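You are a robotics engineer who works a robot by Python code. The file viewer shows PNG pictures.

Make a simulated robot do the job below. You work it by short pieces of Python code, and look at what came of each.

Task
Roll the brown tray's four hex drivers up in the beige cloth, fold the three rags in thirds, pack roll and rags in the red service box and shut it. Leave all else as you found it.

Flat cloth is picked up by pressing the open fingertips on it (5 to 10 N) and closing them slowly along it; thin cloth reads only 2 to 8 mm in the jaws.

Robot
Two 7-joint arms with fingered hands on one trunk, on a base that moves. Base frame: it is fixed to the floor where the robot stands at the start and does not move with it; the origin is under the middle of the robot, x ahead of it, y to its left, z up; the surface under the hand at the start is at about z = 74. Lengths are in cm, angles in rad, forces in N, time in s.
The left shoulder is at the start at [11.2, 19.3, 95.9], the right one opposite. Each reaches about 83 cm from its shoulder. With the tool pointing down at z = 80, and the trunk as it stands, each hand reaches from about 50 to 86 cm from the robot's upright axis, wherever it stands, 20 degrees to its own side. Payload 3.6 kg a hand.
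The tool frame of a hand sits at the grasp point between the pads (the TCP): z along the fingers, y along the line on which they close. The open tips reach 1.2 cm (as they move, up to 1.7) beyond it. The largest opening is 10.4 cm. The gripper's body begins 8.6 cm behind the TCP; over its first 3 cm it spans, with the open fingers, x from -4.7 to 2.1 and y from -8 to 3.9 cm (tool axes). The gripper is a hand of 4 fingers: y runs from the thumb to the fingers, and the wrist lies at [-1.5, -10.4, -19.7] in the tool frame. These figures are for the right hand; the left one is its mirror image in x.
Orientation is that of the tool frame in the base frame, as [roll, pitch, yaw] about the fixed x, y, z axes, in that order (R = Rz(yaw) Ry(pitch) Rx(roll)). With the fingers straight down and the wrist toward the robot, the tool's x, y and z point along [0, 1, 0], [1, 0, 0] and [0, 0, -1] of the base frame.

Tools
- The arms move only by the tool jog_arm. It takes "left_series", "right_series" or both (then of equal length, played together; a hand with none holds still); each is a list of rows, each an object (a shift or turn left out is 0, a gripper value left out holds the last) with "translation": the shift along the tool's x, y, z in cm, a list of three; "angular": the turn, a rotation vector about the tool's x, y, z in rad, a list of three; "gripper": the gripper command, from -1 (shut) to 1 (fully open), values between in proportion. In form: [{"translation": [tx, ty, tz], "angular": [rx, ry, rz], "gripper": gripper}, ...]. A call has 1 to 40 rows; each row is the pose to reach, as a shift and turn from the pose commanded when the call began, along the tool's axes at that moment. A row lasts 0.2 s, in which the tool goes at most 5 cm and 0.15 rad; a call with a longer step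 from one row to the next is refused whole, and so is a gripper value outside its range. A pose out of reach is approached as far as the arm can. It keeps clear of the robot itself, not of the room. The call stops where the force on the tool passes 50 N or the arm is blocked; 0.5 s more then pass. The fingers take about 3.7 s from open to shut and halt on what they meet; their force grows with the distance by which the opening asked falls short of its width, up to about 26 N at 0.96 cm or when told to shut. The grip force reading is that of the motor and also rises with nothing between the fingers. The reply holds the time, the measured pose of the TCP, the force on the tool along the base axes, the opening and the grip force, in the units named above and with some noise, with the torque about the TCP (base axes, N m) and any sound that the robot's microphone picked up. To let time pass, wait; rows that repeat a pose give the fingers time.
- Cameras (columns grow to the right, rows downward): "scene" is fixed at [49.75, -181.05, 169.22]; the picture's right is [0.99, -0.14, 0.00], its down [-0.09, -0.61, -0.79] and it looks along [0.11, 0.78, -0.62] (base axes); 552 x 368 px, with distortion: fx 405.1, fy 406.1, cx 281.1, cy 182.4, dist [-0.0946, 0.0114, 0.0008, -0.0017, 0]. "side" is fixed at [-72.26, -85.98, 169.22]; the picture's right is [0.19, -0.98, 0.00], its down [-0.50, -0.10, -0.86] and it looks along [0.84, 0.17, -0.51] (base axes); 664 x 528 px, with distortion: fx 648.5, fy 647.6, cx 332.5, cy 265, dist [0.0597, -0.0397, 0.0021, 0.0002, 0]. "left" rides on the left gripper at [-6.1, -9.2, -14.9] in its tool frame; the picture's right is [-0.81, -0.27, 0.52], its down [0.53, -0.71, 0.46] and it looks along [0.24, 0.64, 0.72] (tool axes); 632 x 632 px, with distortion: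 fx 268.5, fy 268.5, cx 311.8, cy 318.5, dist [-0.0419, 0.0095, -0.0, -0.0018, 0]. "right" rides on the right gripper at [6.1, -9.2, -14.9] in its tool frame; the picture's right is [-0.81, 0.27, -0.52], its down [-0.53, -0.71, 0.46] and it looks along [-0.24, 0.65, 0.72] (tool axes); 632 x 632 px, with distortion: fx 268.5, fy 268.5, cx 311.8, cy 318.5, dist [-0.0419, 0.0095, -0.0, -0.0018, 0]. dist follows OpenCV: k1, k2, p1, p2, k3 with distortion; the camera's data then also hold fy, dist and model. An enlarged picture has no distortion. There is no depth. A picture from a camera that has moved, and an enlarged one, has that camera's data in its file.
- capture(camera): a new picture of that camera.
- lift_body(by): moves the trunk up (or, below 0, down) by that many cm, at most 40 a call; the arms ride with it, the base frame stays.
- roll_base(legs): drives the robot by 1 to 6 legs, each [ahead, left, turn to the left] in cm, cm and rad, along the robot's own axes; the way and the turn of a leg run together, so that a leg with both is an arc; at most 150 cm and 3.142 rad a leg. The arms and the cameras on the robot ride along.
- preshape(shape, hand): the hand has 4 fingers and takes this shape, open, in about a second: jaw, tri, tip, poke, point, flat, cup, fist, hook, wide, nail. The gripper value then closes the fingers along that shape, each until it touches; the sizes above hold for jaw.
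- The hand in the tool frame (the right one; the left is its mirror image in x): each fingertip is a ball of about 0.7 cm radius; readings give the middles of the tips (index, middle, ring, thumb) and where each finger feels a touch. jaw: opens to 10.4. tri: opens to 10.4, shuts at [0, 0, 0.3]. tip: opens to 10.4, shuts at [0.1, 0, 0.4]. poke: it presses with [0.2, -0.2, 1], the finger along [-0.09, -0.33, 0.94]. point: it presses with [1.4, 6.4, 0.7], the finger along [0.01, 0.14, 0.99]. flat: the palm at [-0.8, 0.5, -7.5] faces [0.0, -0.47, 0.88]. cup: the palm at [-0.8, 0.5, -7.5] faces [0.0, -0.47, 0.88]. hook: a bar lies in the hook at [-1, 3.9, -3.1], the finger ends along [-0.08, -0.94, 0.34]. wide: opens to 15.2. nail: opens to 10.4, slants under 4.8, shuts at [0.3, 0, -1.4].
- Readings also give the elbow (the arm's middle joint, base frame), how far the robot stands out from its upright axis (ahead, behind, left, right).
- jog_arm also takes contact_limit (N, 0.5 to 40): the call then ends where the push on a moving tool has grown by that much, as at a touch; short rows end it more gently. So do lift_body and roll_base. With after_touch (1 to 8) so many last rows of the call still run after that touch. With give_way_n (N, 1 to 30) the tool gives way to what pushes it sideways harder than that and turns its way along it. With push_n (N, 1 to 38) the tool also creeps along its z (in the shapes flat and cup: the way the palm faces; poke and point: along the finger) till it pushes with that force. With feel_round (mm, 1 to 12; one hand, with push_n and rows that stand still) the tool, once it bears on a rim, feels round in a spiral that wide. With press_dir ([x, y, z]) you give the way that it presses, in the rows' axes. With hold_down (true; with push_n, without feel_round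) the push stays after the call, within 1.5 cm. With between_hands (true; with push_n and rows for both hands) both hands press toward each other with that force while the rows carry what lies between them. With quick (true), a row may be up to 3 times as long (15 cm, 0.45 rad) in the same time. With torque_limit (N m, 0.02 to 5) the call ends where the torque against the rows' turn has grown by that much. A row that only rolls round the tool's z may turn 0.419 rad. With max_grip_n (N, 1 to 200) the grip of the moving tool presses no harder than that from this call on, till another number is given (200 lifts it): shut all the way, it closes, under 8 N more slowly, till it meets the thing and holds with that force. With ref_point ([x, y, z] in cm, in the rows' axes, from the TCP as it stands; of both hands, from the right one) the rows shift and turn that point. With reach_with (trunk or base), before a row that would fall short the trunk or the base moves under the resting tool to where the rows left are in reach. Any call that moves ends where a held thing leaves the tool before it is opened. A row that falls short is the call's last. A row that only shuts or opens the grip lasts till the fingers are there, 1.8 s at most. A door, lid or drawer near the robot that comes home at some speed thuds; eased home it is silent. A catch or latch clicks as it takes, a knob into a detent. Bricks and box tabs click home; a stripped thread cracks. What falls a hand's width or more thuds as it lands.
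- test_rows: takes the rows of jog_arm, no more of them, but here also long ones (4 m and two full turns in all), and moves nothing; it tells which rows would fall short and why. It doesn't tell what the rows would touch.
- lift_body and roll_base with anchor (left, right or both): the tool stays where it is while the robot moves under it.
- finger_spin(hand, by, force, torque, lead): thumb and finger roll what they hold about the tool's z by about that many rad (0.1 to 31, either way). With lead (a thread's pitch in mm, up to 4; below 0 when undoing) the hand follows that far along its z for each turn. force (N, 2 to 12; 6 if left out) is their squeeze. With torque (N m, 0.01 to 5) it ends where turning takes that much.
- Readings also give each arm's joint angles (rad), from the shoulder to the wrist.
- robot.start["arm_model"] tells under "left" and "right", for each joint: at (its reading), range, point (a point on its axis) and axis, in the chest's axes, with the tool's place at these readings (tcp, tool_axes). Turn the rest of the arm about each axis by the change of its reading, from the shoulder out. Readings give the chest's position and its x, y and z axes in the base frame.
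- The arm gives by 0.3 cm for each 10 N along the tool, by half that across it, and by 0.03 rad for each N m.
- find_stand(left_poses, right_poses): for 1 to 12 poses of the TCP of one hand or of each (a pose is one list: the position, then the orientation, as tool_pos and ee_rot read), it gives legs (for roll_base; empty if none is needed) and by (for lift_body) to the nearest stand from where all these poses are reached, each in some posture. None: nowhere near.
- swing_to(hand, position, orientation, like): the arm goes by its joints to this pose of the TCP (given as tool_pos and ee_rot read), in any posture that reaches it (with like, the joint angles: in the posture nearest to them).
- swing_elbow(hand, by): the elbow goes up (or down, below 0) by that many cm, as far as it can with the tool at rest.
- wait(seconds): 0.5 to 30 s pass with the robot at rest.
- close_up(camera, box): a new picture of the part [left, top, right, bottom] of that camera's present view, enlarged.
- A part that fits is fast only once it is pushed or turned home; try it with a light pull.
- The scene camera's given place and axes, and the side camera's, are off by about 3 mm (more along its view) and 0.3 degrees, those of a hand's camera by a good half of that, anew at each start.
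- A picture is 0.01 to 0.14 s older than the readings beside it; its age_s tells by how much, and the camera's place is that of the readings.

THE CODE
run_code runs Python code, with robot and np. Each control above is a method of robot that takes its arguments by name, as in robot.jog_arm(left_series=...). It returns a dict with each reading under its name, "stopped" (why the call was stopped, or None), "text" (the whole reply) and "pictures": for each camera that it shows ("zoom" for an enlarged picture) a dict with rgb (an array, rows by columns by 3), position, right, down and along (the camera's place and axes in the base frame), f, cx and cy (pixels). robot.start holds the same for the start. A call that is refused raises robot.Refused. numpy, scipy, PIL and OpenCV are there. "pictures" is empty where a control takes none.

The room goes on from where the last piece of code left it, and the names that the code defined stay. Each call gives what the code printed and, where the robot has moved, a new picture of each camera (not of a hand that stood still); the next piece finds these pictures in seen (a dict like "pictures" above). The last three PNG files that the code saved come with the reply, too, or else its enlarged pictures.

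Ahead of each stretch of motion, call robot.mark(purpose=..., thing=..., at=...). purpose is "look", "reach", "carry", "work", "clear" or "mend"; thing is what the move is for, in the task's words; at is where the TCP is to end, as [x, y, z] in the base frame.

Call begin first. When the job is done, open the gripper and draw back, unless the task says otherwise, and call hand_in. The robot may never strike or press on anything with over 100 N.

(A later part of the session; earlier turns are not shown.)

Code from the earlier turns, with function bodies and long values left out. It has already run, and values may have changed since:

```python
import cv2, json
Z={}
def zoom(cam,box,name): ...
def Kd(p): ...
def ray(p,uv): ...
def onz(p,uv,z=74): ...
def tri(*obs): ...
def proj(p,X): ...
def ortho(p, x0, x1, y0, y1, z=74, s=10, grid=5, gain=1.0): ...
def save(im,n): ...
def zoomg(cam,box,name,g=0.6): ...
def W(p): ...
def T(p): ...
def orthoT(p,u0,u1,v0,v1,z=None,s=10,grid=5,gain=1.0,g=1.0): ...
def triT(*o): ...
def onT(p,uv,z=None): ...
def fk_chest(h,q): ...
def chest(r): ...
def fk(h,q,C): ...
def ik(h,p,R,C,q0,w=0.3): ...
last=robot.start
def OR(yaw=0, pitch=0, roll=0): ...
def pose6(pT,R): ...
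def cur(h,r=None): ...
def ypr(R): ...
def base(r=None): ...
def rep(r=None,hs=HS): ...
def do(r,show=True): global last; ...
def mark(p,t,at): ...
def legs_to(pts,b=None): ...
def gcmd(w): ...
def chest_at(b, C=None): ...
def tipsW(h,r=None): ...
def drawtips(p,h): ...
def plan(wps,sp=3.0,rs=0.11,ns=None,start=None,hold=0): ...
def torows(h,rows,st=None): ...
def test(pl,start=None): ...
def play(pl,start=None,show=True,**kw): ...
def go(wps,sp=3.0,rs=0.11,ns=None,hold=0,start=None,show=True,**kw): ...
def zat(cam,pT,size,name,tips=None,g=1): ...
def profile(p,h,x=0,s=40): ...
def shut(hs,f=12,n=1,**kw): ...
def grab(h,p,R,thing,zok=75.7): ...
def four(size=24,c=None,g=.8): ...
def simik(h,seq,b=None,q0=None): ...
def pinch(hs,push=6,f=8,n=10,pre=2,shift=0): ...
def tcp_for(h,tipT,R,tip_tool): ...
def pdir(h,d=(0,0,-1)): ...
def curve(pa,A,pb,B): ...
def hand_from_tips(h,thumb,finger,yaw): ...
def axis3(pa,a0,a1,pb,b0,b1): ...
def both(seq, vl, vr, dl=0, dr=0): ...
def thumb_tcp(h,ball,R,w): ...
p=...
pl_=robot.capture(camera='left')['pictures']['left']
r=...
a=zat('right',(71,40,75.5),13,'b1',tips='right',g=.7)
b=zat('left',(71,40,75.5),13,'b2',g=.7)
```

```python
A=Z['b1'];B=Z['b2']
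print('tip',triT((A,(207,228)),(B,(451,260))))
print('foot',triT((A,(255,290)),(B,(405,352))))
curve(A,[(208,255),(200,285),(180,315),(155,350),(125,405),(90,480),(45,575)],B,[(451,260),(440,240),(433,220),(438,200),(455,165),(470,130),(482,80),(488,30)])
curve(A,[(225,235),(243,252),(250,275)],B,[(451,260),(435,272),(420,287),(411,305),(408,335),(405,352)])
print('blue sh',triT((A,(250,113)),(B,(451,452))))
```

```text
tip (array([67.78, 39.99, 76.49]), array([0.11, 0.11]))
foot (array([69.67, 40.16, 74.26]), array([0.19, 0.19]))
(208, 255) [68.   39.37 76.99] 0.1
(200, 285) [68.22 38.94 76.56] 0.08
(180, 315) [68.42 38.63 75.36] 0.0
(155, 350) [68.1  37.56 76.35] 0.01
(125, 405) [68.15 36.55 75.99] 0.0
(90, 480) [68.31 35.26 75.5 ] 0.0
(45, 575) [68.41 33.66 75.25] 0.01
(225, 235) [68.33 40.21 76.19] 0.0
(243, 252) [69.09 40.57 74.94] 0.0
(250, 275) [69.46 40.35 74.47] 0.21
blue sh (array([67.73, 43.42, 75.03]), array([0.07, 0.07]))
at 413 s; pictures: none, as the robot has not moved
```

```python
R=OR(86,-15)
def fing_tcp(h,ball,R,w): return tcp_for(h,ball,R,[(-1.1 if h=='right' else 1.1),(w/2+.73),.38])
pa=fing_tcp('right',[76.6,43.9,77.2],R,5.5);pb=fing_tcp('right',[76.6,43.9,75.05],R,5.5);pc=fing_tcp('right',[77.3,38.5,75.0],R,5.5);pd=fing_tcp('right',[77.8,34,74.95],R,5.5)
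simik('right',[(pa,R),(pb,R),(pd,R)])
mark('mend','beige cloth',pd)
r=go({'right':[(pa+[-1.5,0,.8],R,5.5),(pa,R,5.5),(pb,R,5.5)]},ns=[3,2,4],contact_limit=2)
print(T(tipsW('right')).round(2))
dz=max(0,cur('right')[0][2]-pb[2])
if dz<.5:
    r=go({'right':[(pc+[0,0,dz],R,None),(pd+[0,0,dz],R,None)]},ns=[6,5])
four(26,(74,36,75))
```

```text
r [75.28 40.72 78.47] [ 86. -15.   0.] q [ 1.89  0.09 -1.16  0.88  1.39 -1.4  -0.81] err 0.0 0.00 elb [53. 19. 99.] wr [ 76.  36. 100.]
  r [75.28 40.72 76.32] [ 86. -15.   0.] q [ 1.86  0.08 -1.17  0.85  1.38 -1.37 -0.83] err 0.0 0.00 elb [53. 19. 98.] wr [76. 36. 98.]
  r [76.48 30.82 76.22] [ 86. -15.   0.] q [ 1.84  0.29 -1.13  0.93  1.43 -1.41 -0.96] err 0.0 0.00 elb [52. 13. 97.] wr [78. 26. 98.]
t 416.3 stopped: None | base [13.46 39.04 -0.23] chest z 107.4
  r [75.32 40.74 76.38] ypr [ 85.9 -14.8  -0.2] w 5.48 gf 0.0 F [ 0.07 -0.19  0.4 ] elb [52. 19. 98.] q [ 1.85  0.09 -1.15  0.86  1.36 -1.37 -0.83]
  > ["right joints allow a turn about the tool's z of: [1.92, -0.175]"]
[[74.96 44.05 75.11]
 [76.67 43.86 75.14]
 [78.33 43.94 75.44]
 [75.02 37.13 76.93]]
t 418.9 stopped: None | base [13.46 39.04 -0.23] chest z 107.43
  r [76.43 30.85 76.26] ypr [ 85.9 -14.7  -0.1] w 5.5 gf 0.0 F [-0.05  0.41  0.4 ] elb [52. 13. 97.] q [ 1.83  0.29 -1.12  0.94  1.42 -1.41 -0.96]
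  > ["right joints allow a turn about the tool's z of: [2.967, -0.349]"]
at 419 s; pictures: scene, right, side, o2.png
```

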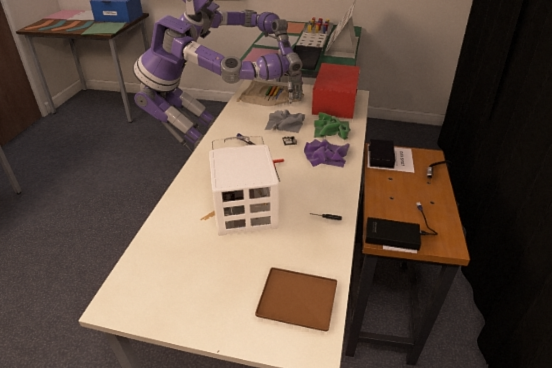

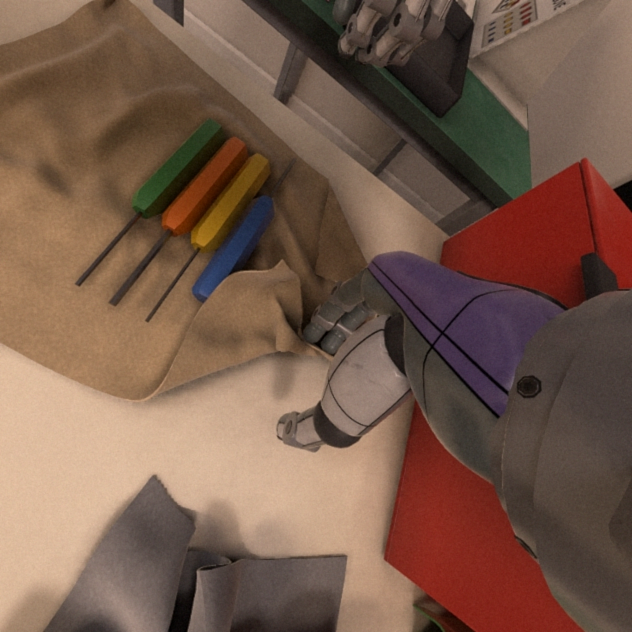

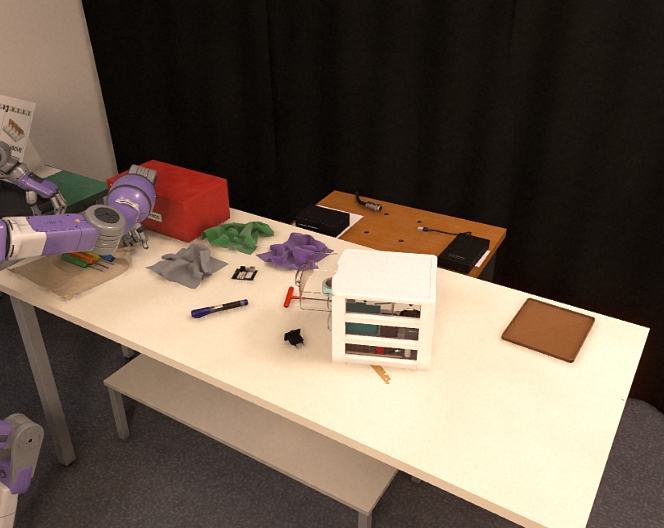

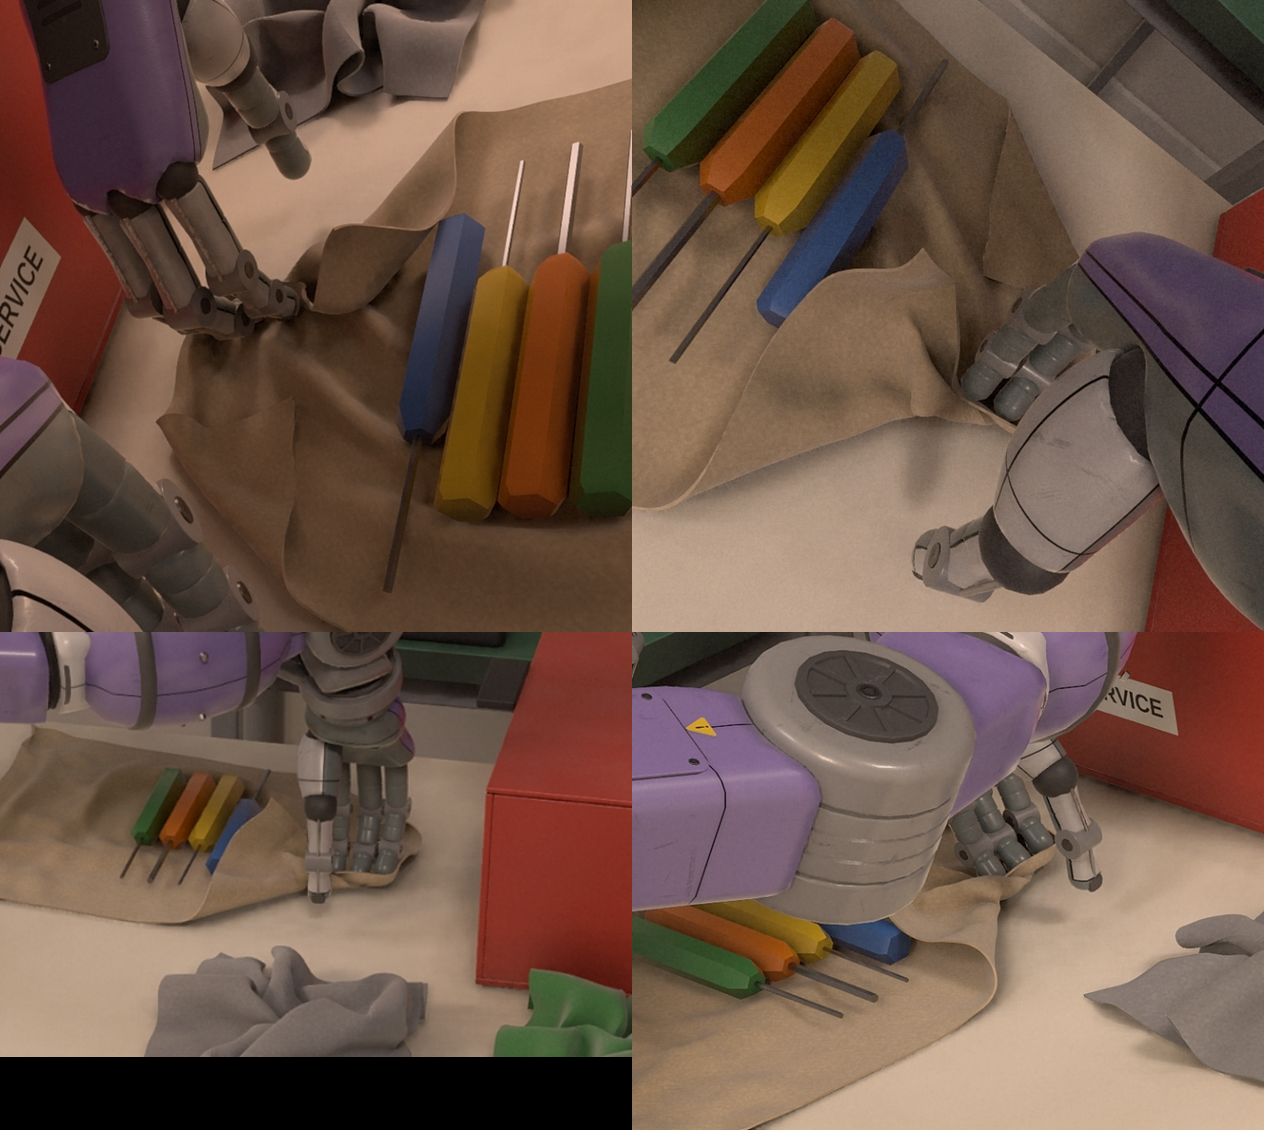

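```python
a=zat('right',(73,35,76),11,'b1',g=.7);b=zat('left',(73,35,76),11,'b2',g=.7);save(np.hstack([a['im'],b['im']]),'o1')
A=Z['a1'];B=Z['a2']
print('tip',triT((A,(330,227)),(B,(922-632,249))))
print('left tip',triT((A,(296,398)),(B,(984-632,275))))
print('blue sh',triT((A,(416,437)),(B,(899-632,128))),'blue tip',triT((A,(388,590)),(B,(945-632,61))))
print('green sh/tip',triT((A,(576,143)),(B,(632-632+5,196))))
b=zat('scene',(66,38,75),30,'b4',g=.8);pl_=robot.capture(camera='left')['pictures']['left']
save(np.hstack([orthoT(pl_,44,86,20,56,z=74.4,s=20,g=.7),orthoT(b,44,86,20,56,z=74.2,s=20,g=.8)]),'o3')
```

```text
tip (array([71.31, 35.61, 79.05]), array([0.02, 0.02]))
left tip (array([74.66, 39.25, 74.3 ]), array([0.18, 0.18]))
blue sh (array([68.25, 42.86, 75.33]), array([0.07, 0.07])) blue tip (array([68.38, 48.57, 74.95]), array([0.05, 0.05]))
green sh/tip (array([63.31, 32.97, 77.45]), array([0.08, 0.08]))
at 419 s; pictures: o1.png, o3.png
```

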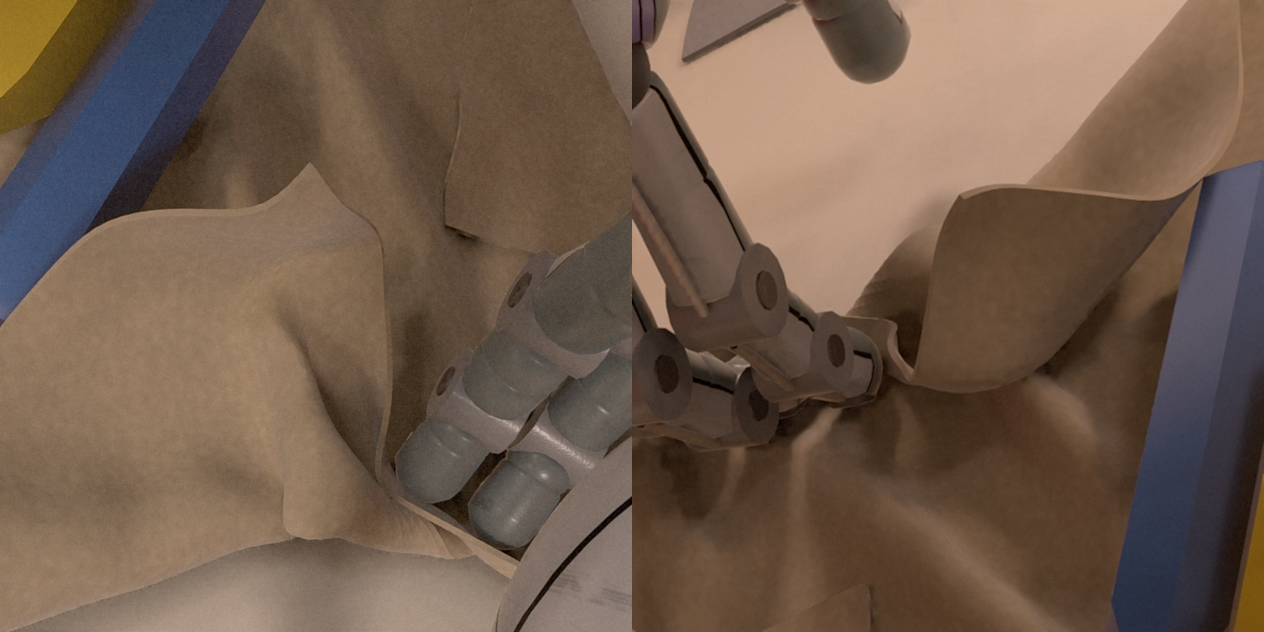

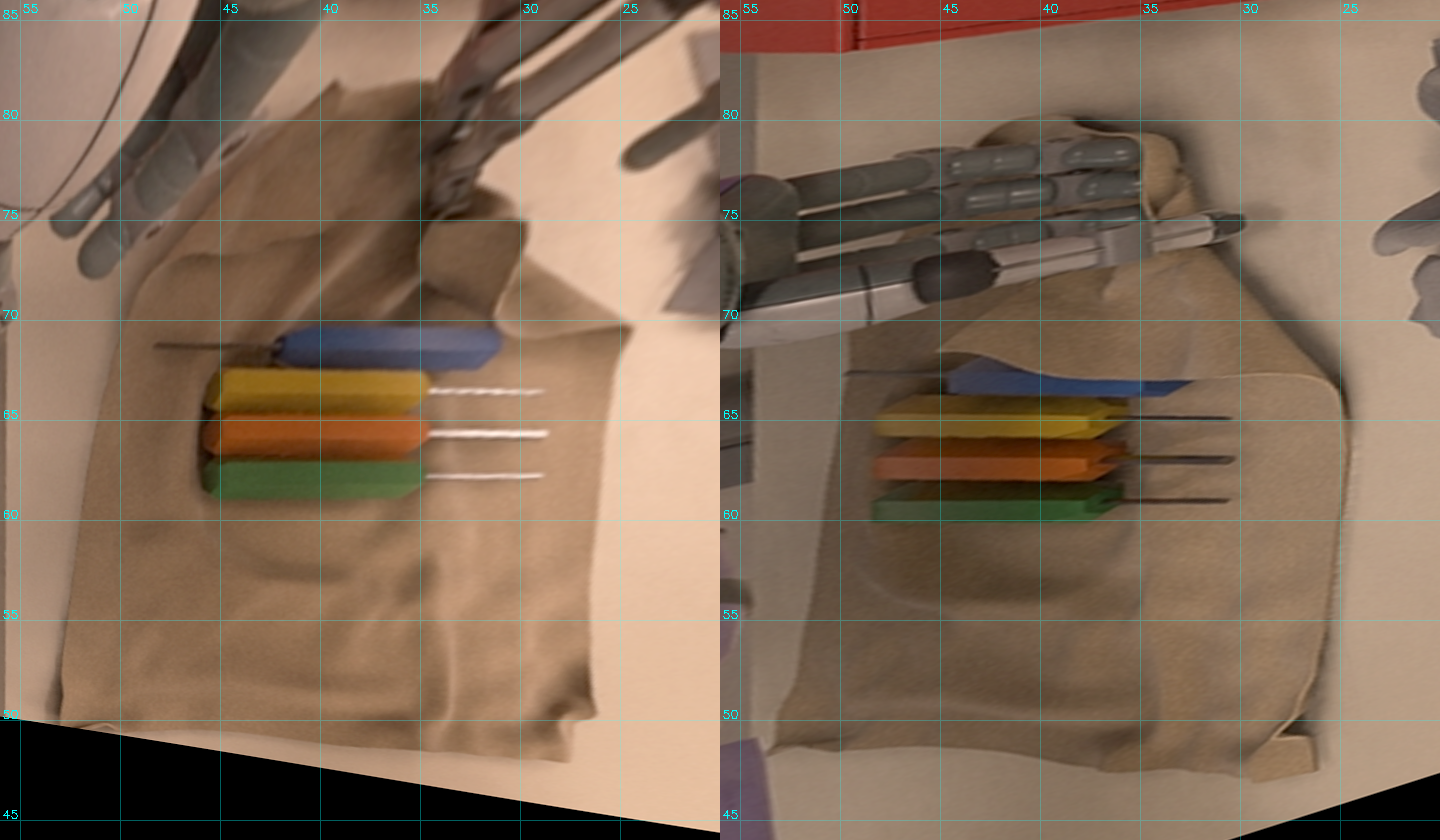

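```python
mark('mend','beige cloth',[71.8,34.5,77.6])
r=go({'right':[([76,33.2,77.2],OR(88,-10),5.2),([74,34.2,77.8],OR(90,-4),4.6),([71.9,34.5,77.6],OR(90,0),4.0)]},ns=[3,3,3])
a=zat('right',(72,35,77),11,'b1',g=.7);b=zat('left',(72,35,77),11,'b2',g=.7);save(np.hstack([a['im'],b['im']]),'o1')
print(T(tipsW('right')).round(2))
```

```text
t 421.2 stopped: None | base [13.46 39.04 -0.23] chest z 107.43
  r [71.89 34.44 77.63] ypr [90.  -0.6 -0.1] w 4.04 gf 0.2 F [0.31 0.33 0.2 ] elb [49.  9. 94.] q [ 1.69  0.42 -1.    1.26  1.53 -1.35 -0.93]
  > ["right joints allow a turn about the tool's z of: [3.665, -0.873]"]
[[71.28 37.05 77.1 ]
 [72.98 37.07 77.15]
 [74.72 37.22 77.65]
 [71.93 31.57 77.4 ]]
at 422 s; pictures: scene, right, side, o1.png
```

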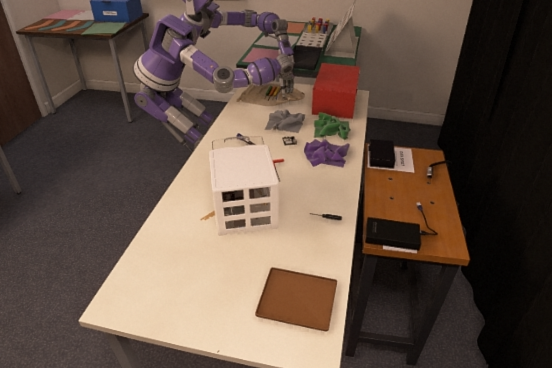

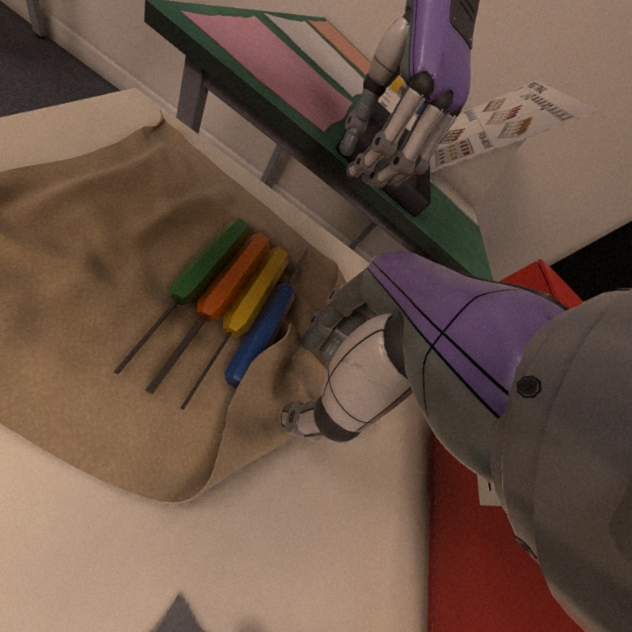

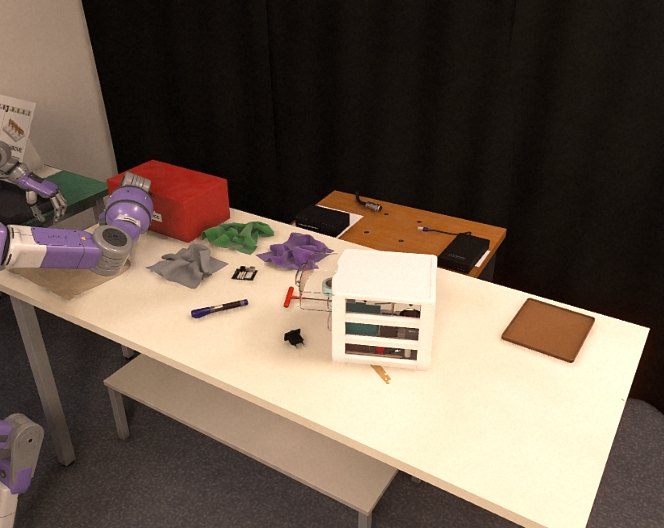

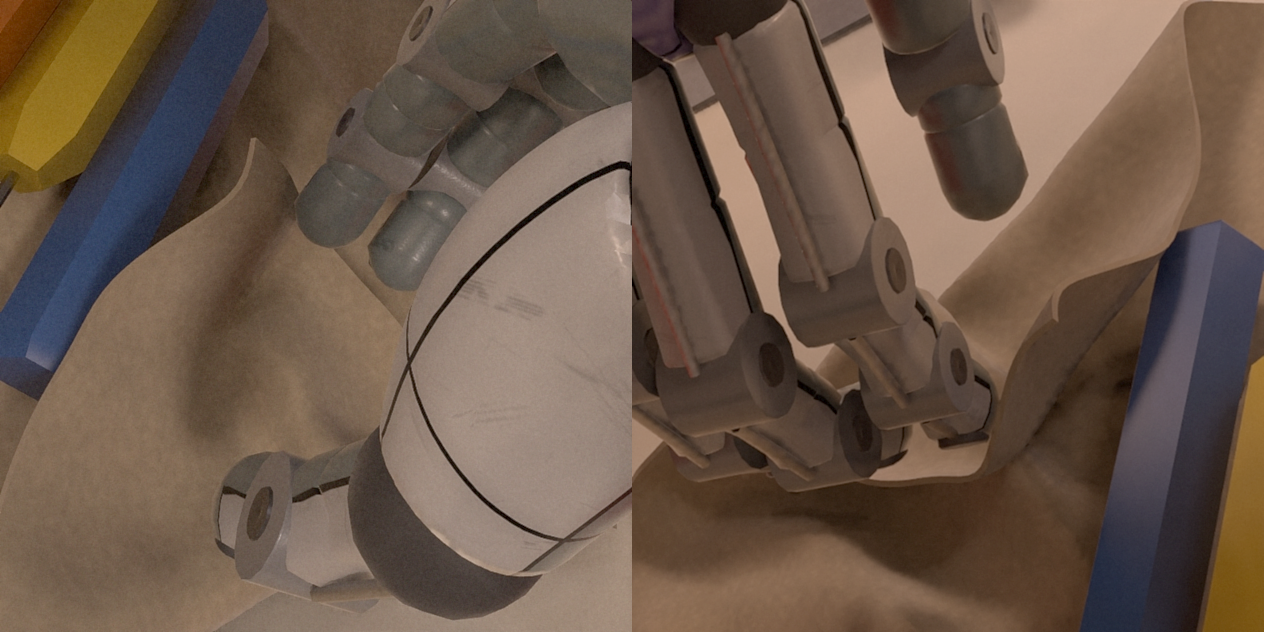

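```python
A=Z['b1'];B=Z['b2']
print('tip',triT((A,(252,138)),(B,(1057-632,320))))
curve(A,[(245,170),(230,195),(190,222),(140,255),(105,290),(70,340)],B,[(1057-632,320),(1055-632,295),(1075-632,278),(1130-632,265),(1160-632,255),(1182-632,225),(1197-632,170)])
curve(A,[(270,155),(290,180),(298,195)],B,[(1057-632,320),(1030-632,335),(1010-632,370),(1000-632,420),(985-632,465),(960-632,480)])
simik('right',[([71,35.5,79],OR(55)),([70.2,36,77.4],OR(15)),([78,27,77],OR(10))])
```

```text
tip (array([69.27, 36.78, 77.97]), array([0.09, 0.09]))
(245, 170) [69.41 36.15 77.94] 0.15
(230, 195) [69.57 35.97 77.38] 0.0
(190, 222) [69.14 35.13 77.31] 0.01
(140, 255) [68.74 34.44 76.72] 0.01
(105, 290) [68.57 33.81 76.24] 0.02
(70, 340) [68.49 32.92 75.87] 0.0
(270, 155) [69.86 36.93 77.7 ] 0.0
(290, 180) [70.71 37.5  76.62] 0.0
(298, 195) [71.14 37.7  76.08] 0.0
  r [71.  35.5 79. ] [55. -0.  0.] q [ 1.55  0.5  -0.91  1.65  1.08 -1.25 -0.09] err 0.0 0.00 elb [46.  6. 91.] wr [66. 26. 99.]
  r [70.2 36.  77.4] [15. -0.  0.] q [ 1.41  0.39 -0.89  1.83  0.47 -1.51  0.7 ] err 0.0 0.00 elb [45. 10. 87.] wr [61. 32. 97.]
  r [78 27 77] [10. -0.  0.] q [ 1.47  0.47 -0.79  1.56  0.58 -1.34  0.53] err 0.0 0.00 elb [46.  7. 89.] wr [68. 24. 97.]
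at 422 s; pictures: none, as the robot has not moved
```

```python
mark('mend','beige cloth',[71.1,36.1,76.5])
r=go({'right':[([72.3,34.9,79.6],OR(78),4.0),([70.8,35.8,79.8],OR(32),4.0),([70.2,36.2,79],OR(10),4.0),([70.2,36.3,77.45],OR(8),4.0)]},ns=[3,6,3,3])
a=zat('right',(70,36,77),11,'b1',g=.7);b=zat('left',(70,36,77),11,'b2',g=.7);save(np.hstack([a['im'],b['im']]),'o1')
print(T(tipsW('right')).round(2))
```

```text
t 424.8 stopped: None | base [13.46 39.04 -0.23] chest z 107.38
  r [70.16 36.35 77.41] ypr [ 8.  -0.1  0.4] w 3.96 gf 0.0 F [0.43 0.27 0.3 ] elb [47.  8. 90.] q [ 1.56  0.44 -1.09  1.83  0.52 -1.5   0.98]
  > ["right joints allow a turn about the tool's z of: [2.443, -2.443]"]
[[72.66 37.34 76.91]
 [72.92 35.66 76.95]
 [73.31 33.94 77.43]
 [67.33 35.92 77.15]]
at 425 s; pictures: scene, right, side, o1.png
```

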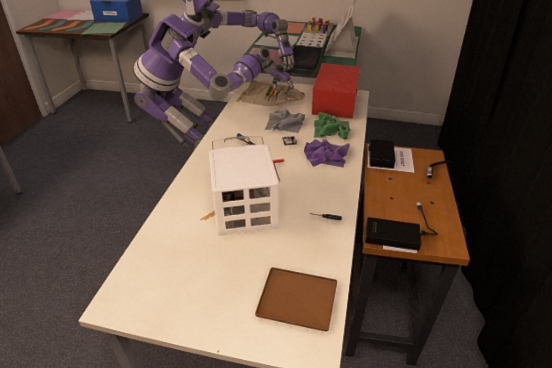

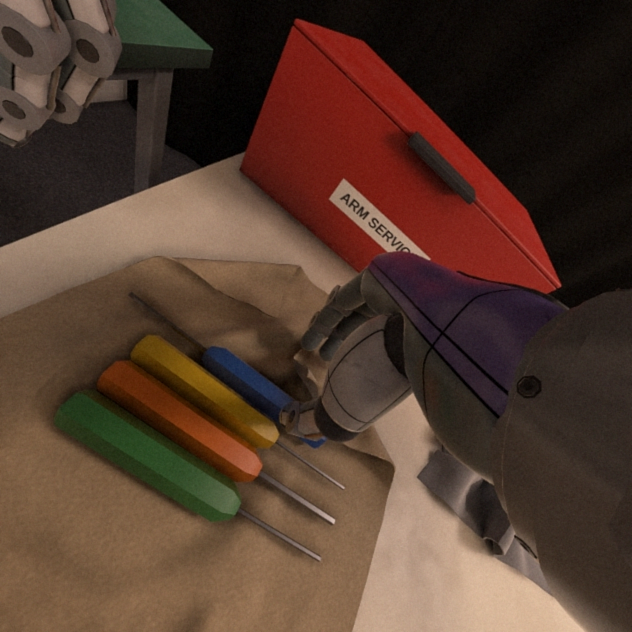

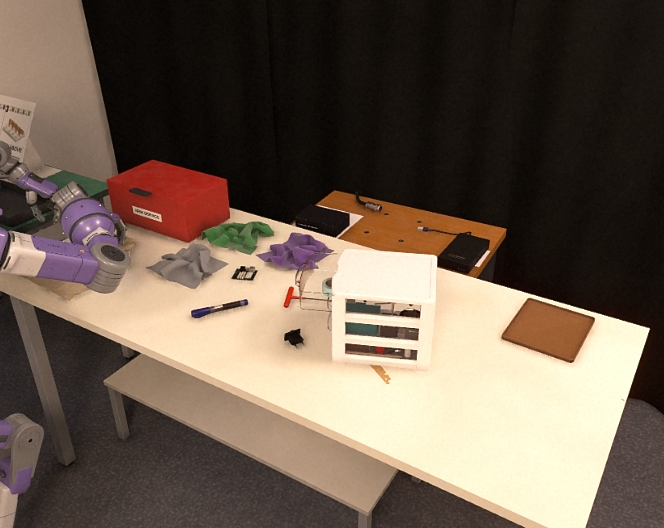

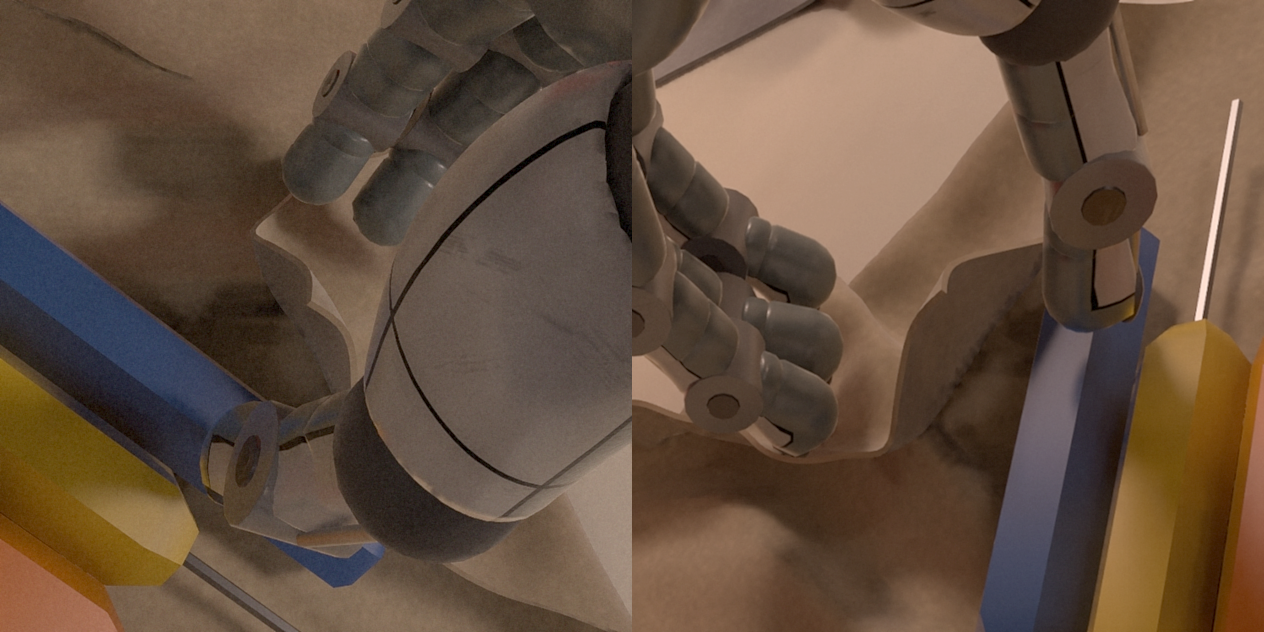

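```python
r=go({'right':[([70.9,36.2,77.25],None,1.6),([71.3,36.1,76.5],None,0)]},ns=[5,4],hold=1,max_grip_n=12,contact_limit=5)
if not r['stopped']:
    mark('mend','beige cloth',[79,27,77.2])
    r=go({'right':[([73,34,79.5],None,None),([76.5,30,80],OR(4),None),([79,27,77.4],OR(2),None)]},sp=1.6)
four(30,(72,36,75))
```

```text
t 427.3 stopped: None | base [13.46 39.04 -0.23] chest z 107.38
  r [71.39 36.08 76.5 ] ypr [ 8.1 -0.1  0.4] w 0.0 gf 5.7 F [0.28 0.1  0.4 ] elb [47.  9. 90.] q [ 1.55  0.43 -1.09  1.77  0.52 -1.46  0.95]
  > ["right joints allow a turn about the tool's z of: [2.269, -2.269]"]
t 430.2 stopped: None | base [13.46 39.04 -0.23] chest z 107.45
  r [78.93 26.99 77.43] ypr [ 1.8 -0.2 -0.2] w 0.0 gf 12.8 F [-0.03  0.95 -0.1 ] elb [47.  6. 93.] q [ 1.63  0.52 -1.03  1.52  0.62 -1.32  0.81]
  > ["right joints allow a turn about the tool's z of: [1.745, -1.571]"]
at 430 s; pictures: scene, right, side, o2.png
```

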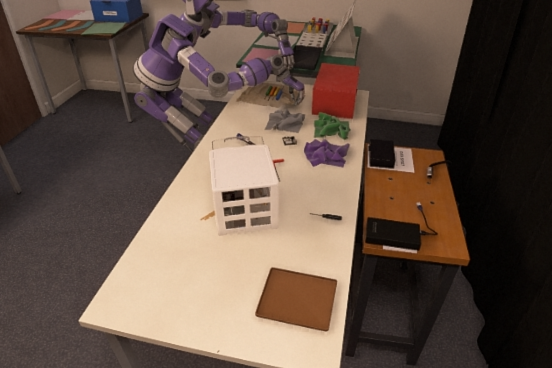

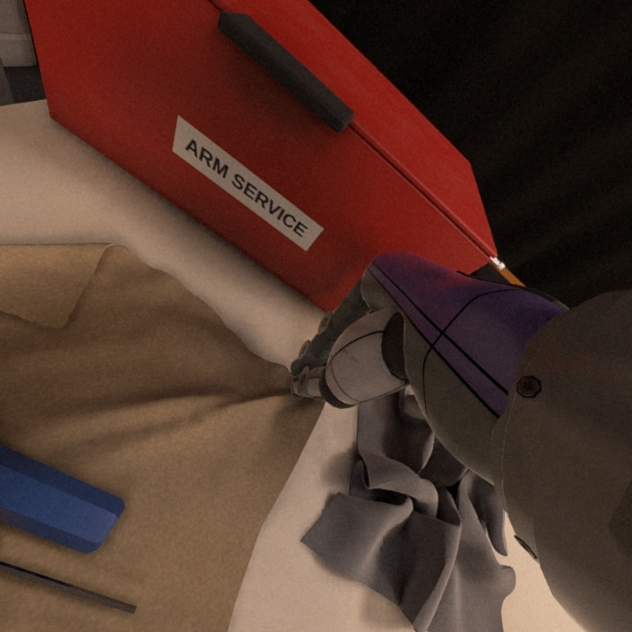

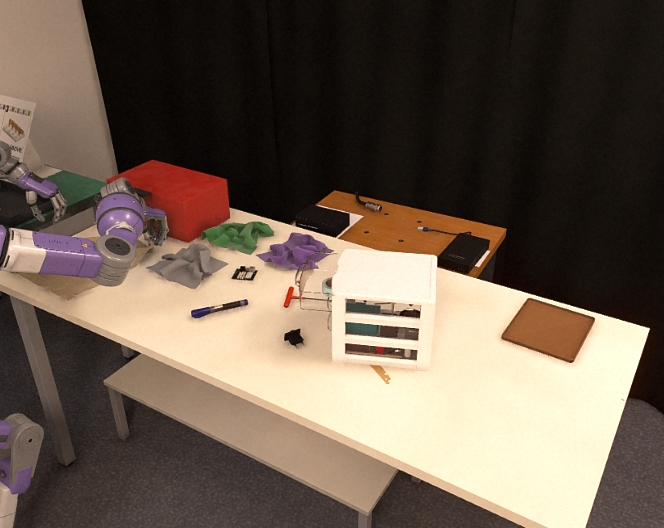

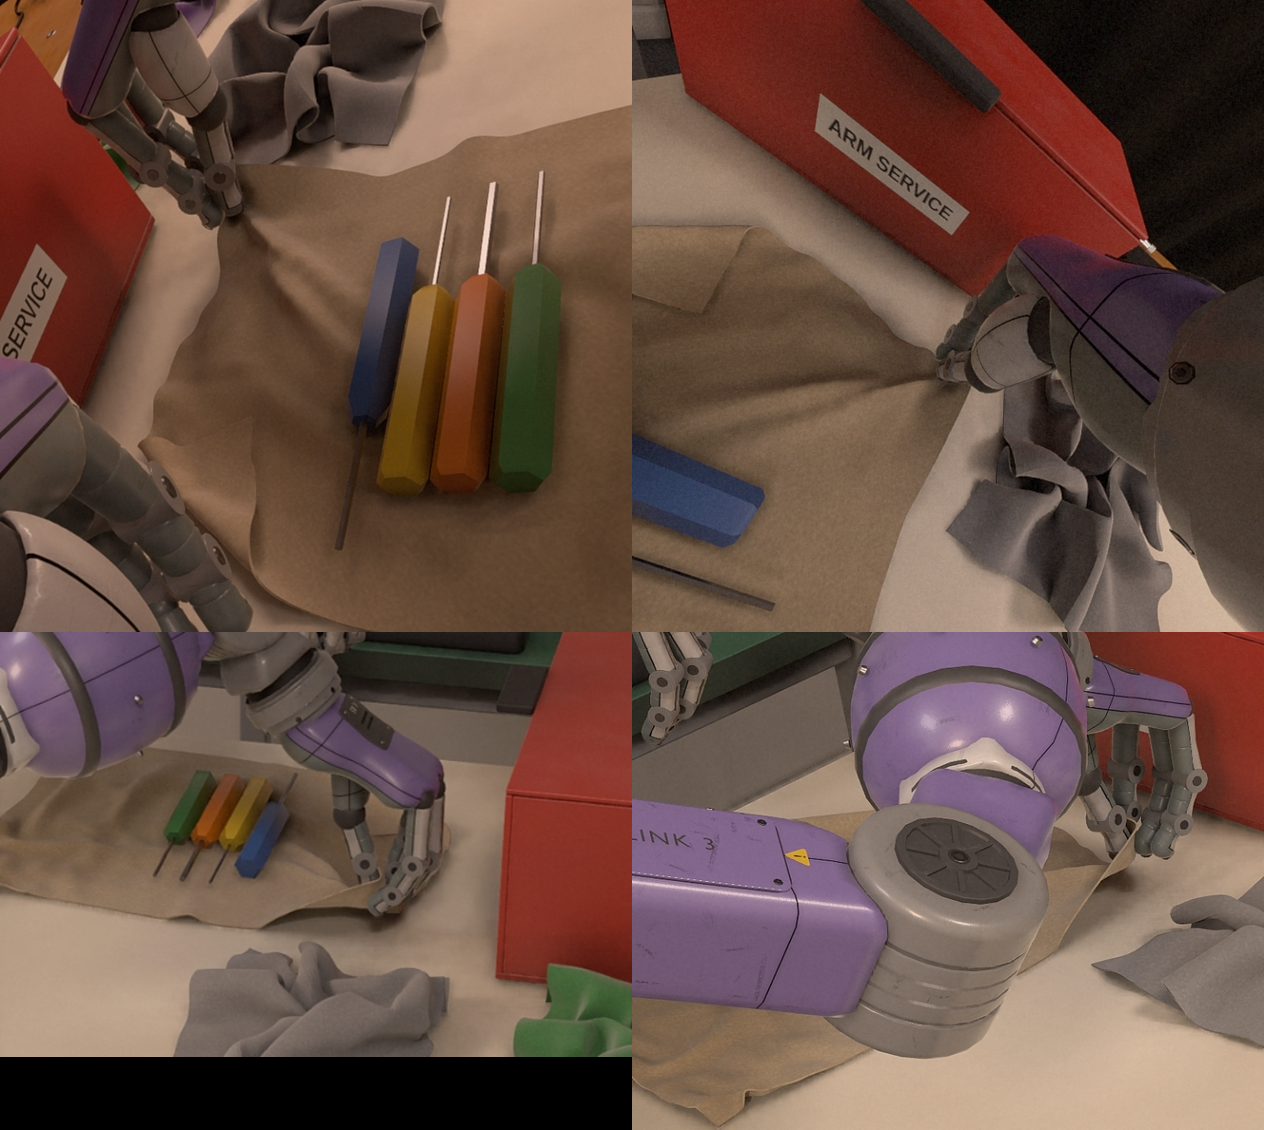

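```python
mark('mend','green hex driver',[62,41.5,79])
r=do(robot.roll_base(legs=[[5,0,0]],anchor='right'))
if not r['stopped']:
    r=go({'left':[([66,48,81.5],OR(-32),2.5),([61.6,41.6,79],OR(-9),2.6)]},ns=[5,5])
pl_=robot.capture(camera='left')['pictures']['left']
save(orthoT(pl_,52,84,22,56,z=75.2,s=24,g=.7),'o1')
```

```text
t 432.2 stopped: None | base [18.5  38.73 -0.11] chest z 107.45
  l [71.93 55.92 82.52] ypr [-54.9  -0.2  -0.2] w 2.5 gf 0.1 F [-0.02 -0.22  0.  ] elb [ 45.  83. 100.] q [ 1.75  1.03 -1.15  1.85  1.51 -1.05 -0.22]
  r [78.82 26.99 77.46] ypr [ 1.7 -0.2 -0.2] w 0.0 gf 12.0 F [0.31 0.33 0.2 ] elb [50.  4. 92.] q [ 1.55  0.61 -1.02  1.77  0.59 -1.41  0.91]
t 434.6 stopped: None | base [18.52 38.73 -0.11] chest z 107.4
  l [61.57 41.64 79.01] ypr [-9.  -0.1  0.1] w 2.66 gf 0.1 F [ 0.27 -0.43  0.1 ] elb [51. 73. 93.] q [ 1.63  0.6  -1.32  2.35  0.54 -1.73  1.36]
  > ["left joints allow a turn about the tool's z of: [3.142, -1.396]"]
at 435 s; pictures: scene, left, side, o1.png
```

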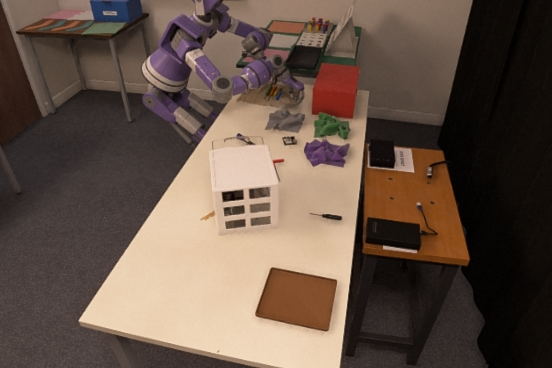

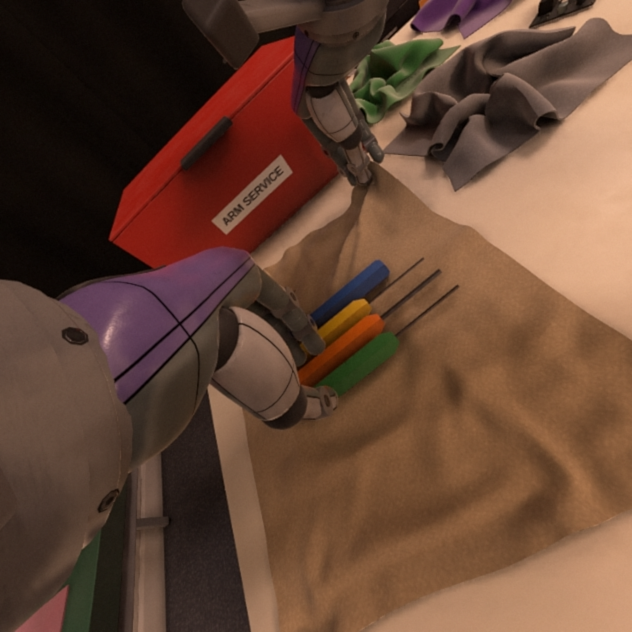

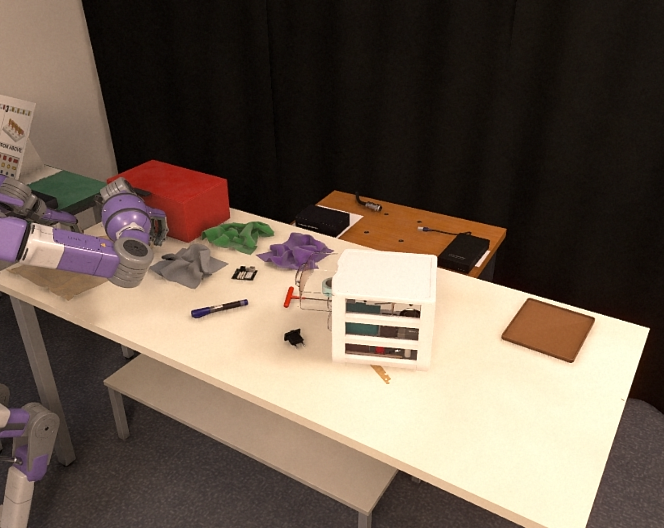

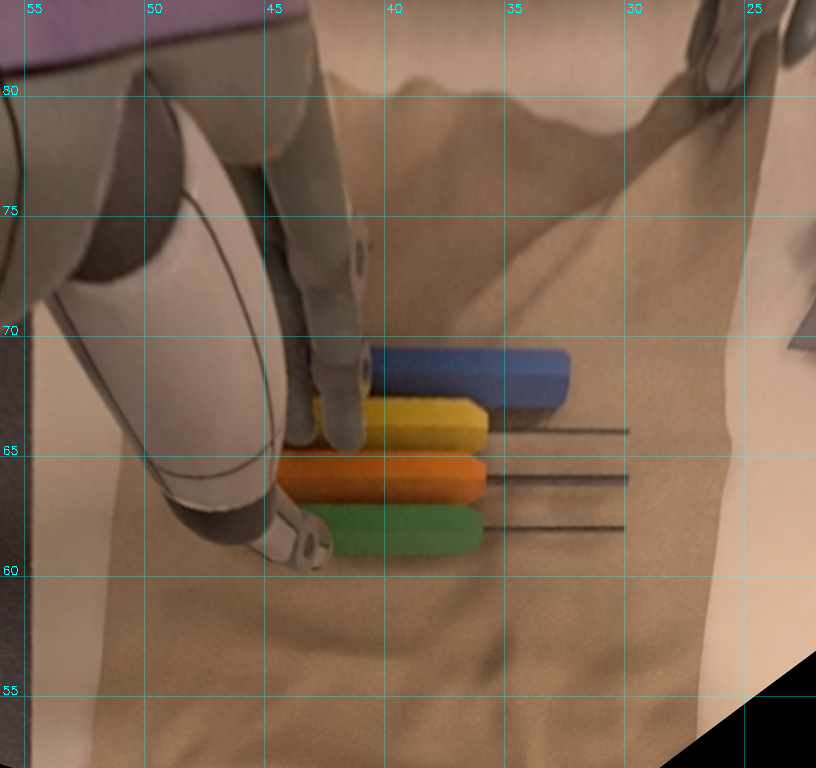

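```python
R=OR(-2)
mark('mend','green hex driver',[58.5,40.6,75.3])
r=go({'left':[([61.05,40.6,77.7],R,2.6),([60.9,40.6,77.0],R,None),([60.2,40.6,76.55],R,None),([59.3,40.6,75.9],R,None),([58.4,40.6,75.3],R,None)]},ns=[3,2,2,3,3],contact_limit=6)
pl_=robot.capture(camera='left')['pictures']['left']
save(orthoT(pl_,52,84,22,56,z=75.2,s=24,g=.7),'o1')
b=zat('scene',(62,40,75.5),11,'b2',g=.75); save(cv2.resize(b['im'],None,fx=2,fy=2,interpolation=cv2.INTER_CUBIC),'o2')
```

```text
t 437.2 stopped: stopped in row 10 (left hand): the force on the tool changed by as much as was asked; the commanded pose now lies on the row's line, as far along as the tool got | base [18.52 38.73 -0.11] chest z 107.4
  l [60.07 40.54 76.57] ypr [-1.9  0.4 -0.3] w 2.68 gf 0.1 F [ 0.08 -0.5  -0.4 ] elb [51. 71. 90.] q [ 1.55  0.52 -1.38  2.34  0.4  -1.84  1.49]
  > ["left joints allow a turn about the tool's z of: [3.142, -1.222]", "stopped in row 10 (left hand): the force on the tool changed by as much as was asked; the commanded pose now lies on the row's line, as far along as the tool got"]
at 437 s; pictures: scene, left, side, o1.png, o2.png
```

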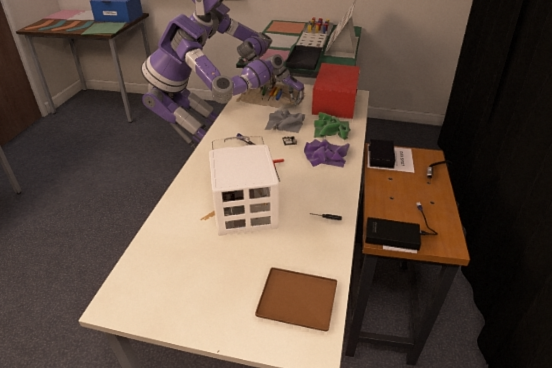

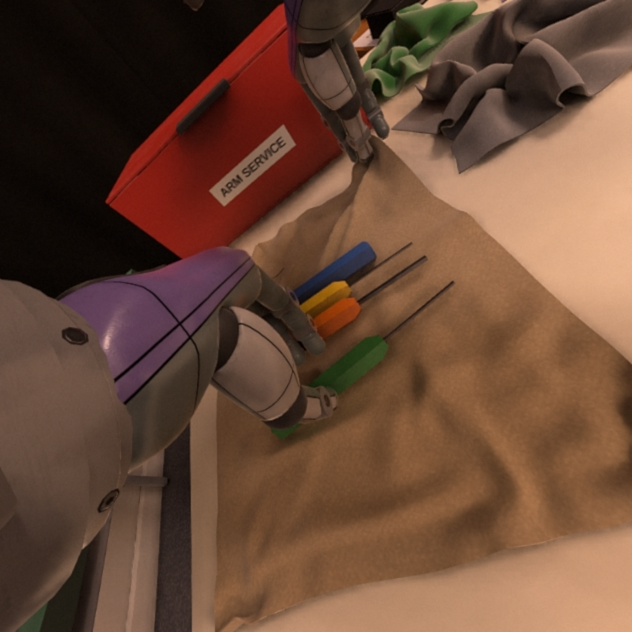

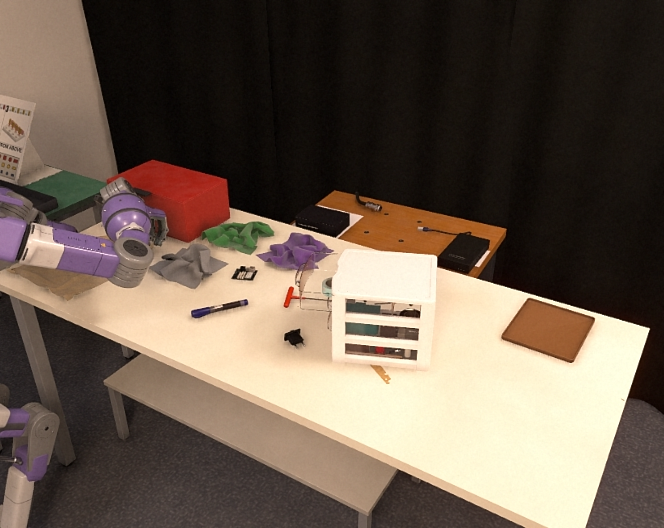

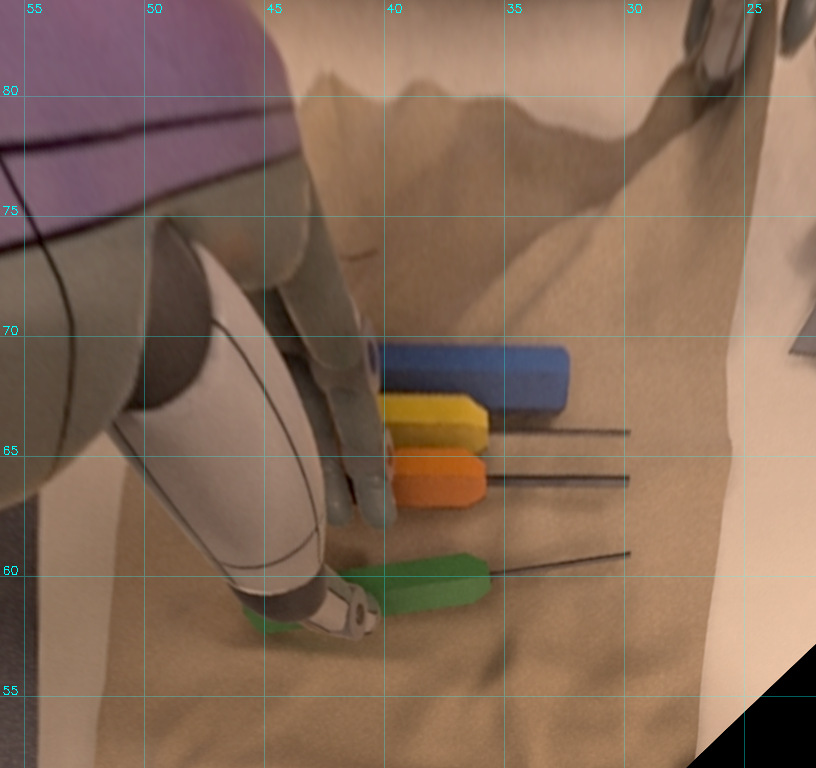

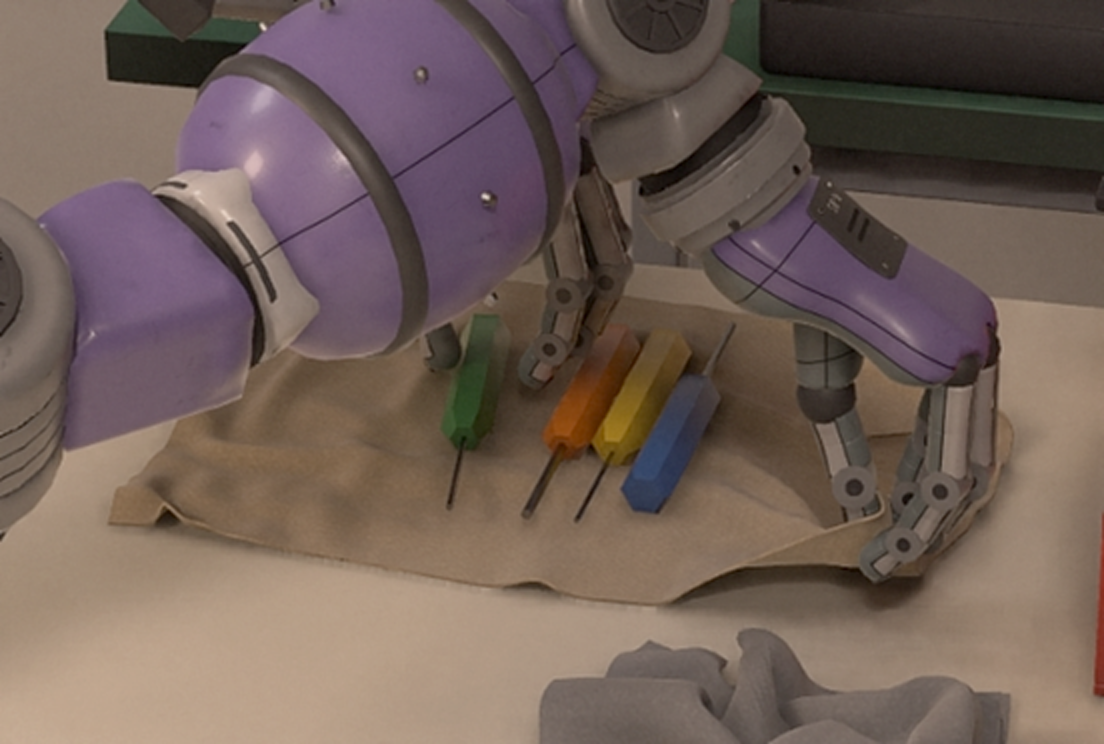

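```python
R=OR(2)
r=go({'left':[([59.25,41.8,76.6],R,2.35),([59.25,42,75.25],R,None)]},ns=[3,4],contact_limit=3)
if cur('left')[0][2]<75.8:
    shut('left',8,2,push_n=1.5)
    if last['left_gripper_width']>1.1:
        mark('mend','green hex driver',[65,42,77.3])
        r=go({'left':[([59.6,42,78],None,None),([62.5,42,79.2],OR(-3),None),([64.9,42,78.3],OR(-7.5),None)]},ns=[3,3,3])
pl_=robot.capture(camera='left')['pictures']['left']
save(np.hstack([orthoT(pl_,54,76,24,52,z=75.2,s=24,g=.75),orthoT(pl_,54,76,24,52,z=78.2,s=24,g=.75)]),'o1')
A=zat('left',(65,34,77),16,'b1',g=.7);B=zat('right',(65,36,77),16,'b2',g=.7);save(np.hstack([A['im'],B['im']]),'o2')
```

```text
t 439.2 stopped: None | base [18.52 38.73 -0.11] chest z 107.4
  l [59.35 42.02 75.22] ypr [ 1.8 -0.1  0.5] w 2.63 gf 7.0 F [-0.26 -0.74  1.  ] elb [50. 71. 89.] q [ 1.51  0.54 -1.4   2.35  0.36 -1.87  1.54]
  > ["left joints allow a turn about the tool's z of: [3.316, -0.175]"]
t 440.2 stopped: None | base [18.52 38.73 -0.11] chest z 107.4
  l [59.37 42.05 75.21] ypr [ 1.8 -0.1  0.5] w 2.05 gf 7.7 F [ 0.52 -0.55  0.8 ] elb [50. 71. 89.] q [ 1.51  0.54 -1.4   2.35  0.36 -1.87  1.54]
  > ['left_mean force: [0.28, -0.66, 0.97]', 'left_touch: [[-0.69, 1.15, 0.21], [0.97, 0.96, 0.17], [2.76, 0.67, 0.27], [0.02, -1.06, 0.26]]', 'right_mean force: [0.23, 0.21, 0.12]', "left joints allow a turn about the tool's z of: [3.316, -0.175]"]
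t 442.4 stopped: None | base [18.52 38.73 -0.11] chest z 107.43
  l [64.89 42.04 78.22] ypr [-7.2 -0.3 -0.2] w 2.04 gf 8.3 F [ 0.09  0.03 -0.8 ] elb [51. 73. 92.] q [ 1.6   0.59 -1.28  2.24  0.53 -1.66  1.29]
  > ['left_touch: [[-0.74, 1.11, 0.19], [1.04, 0.92, 0.2], [2.74, 0.71, 0.21], [0.05, -0.97, 0.19]]', "left joints allow a turn about the tool's z of: [3.491, -1.571]"]
at 442 s; pictures: scene, left, side, o1.png, o2.png
```

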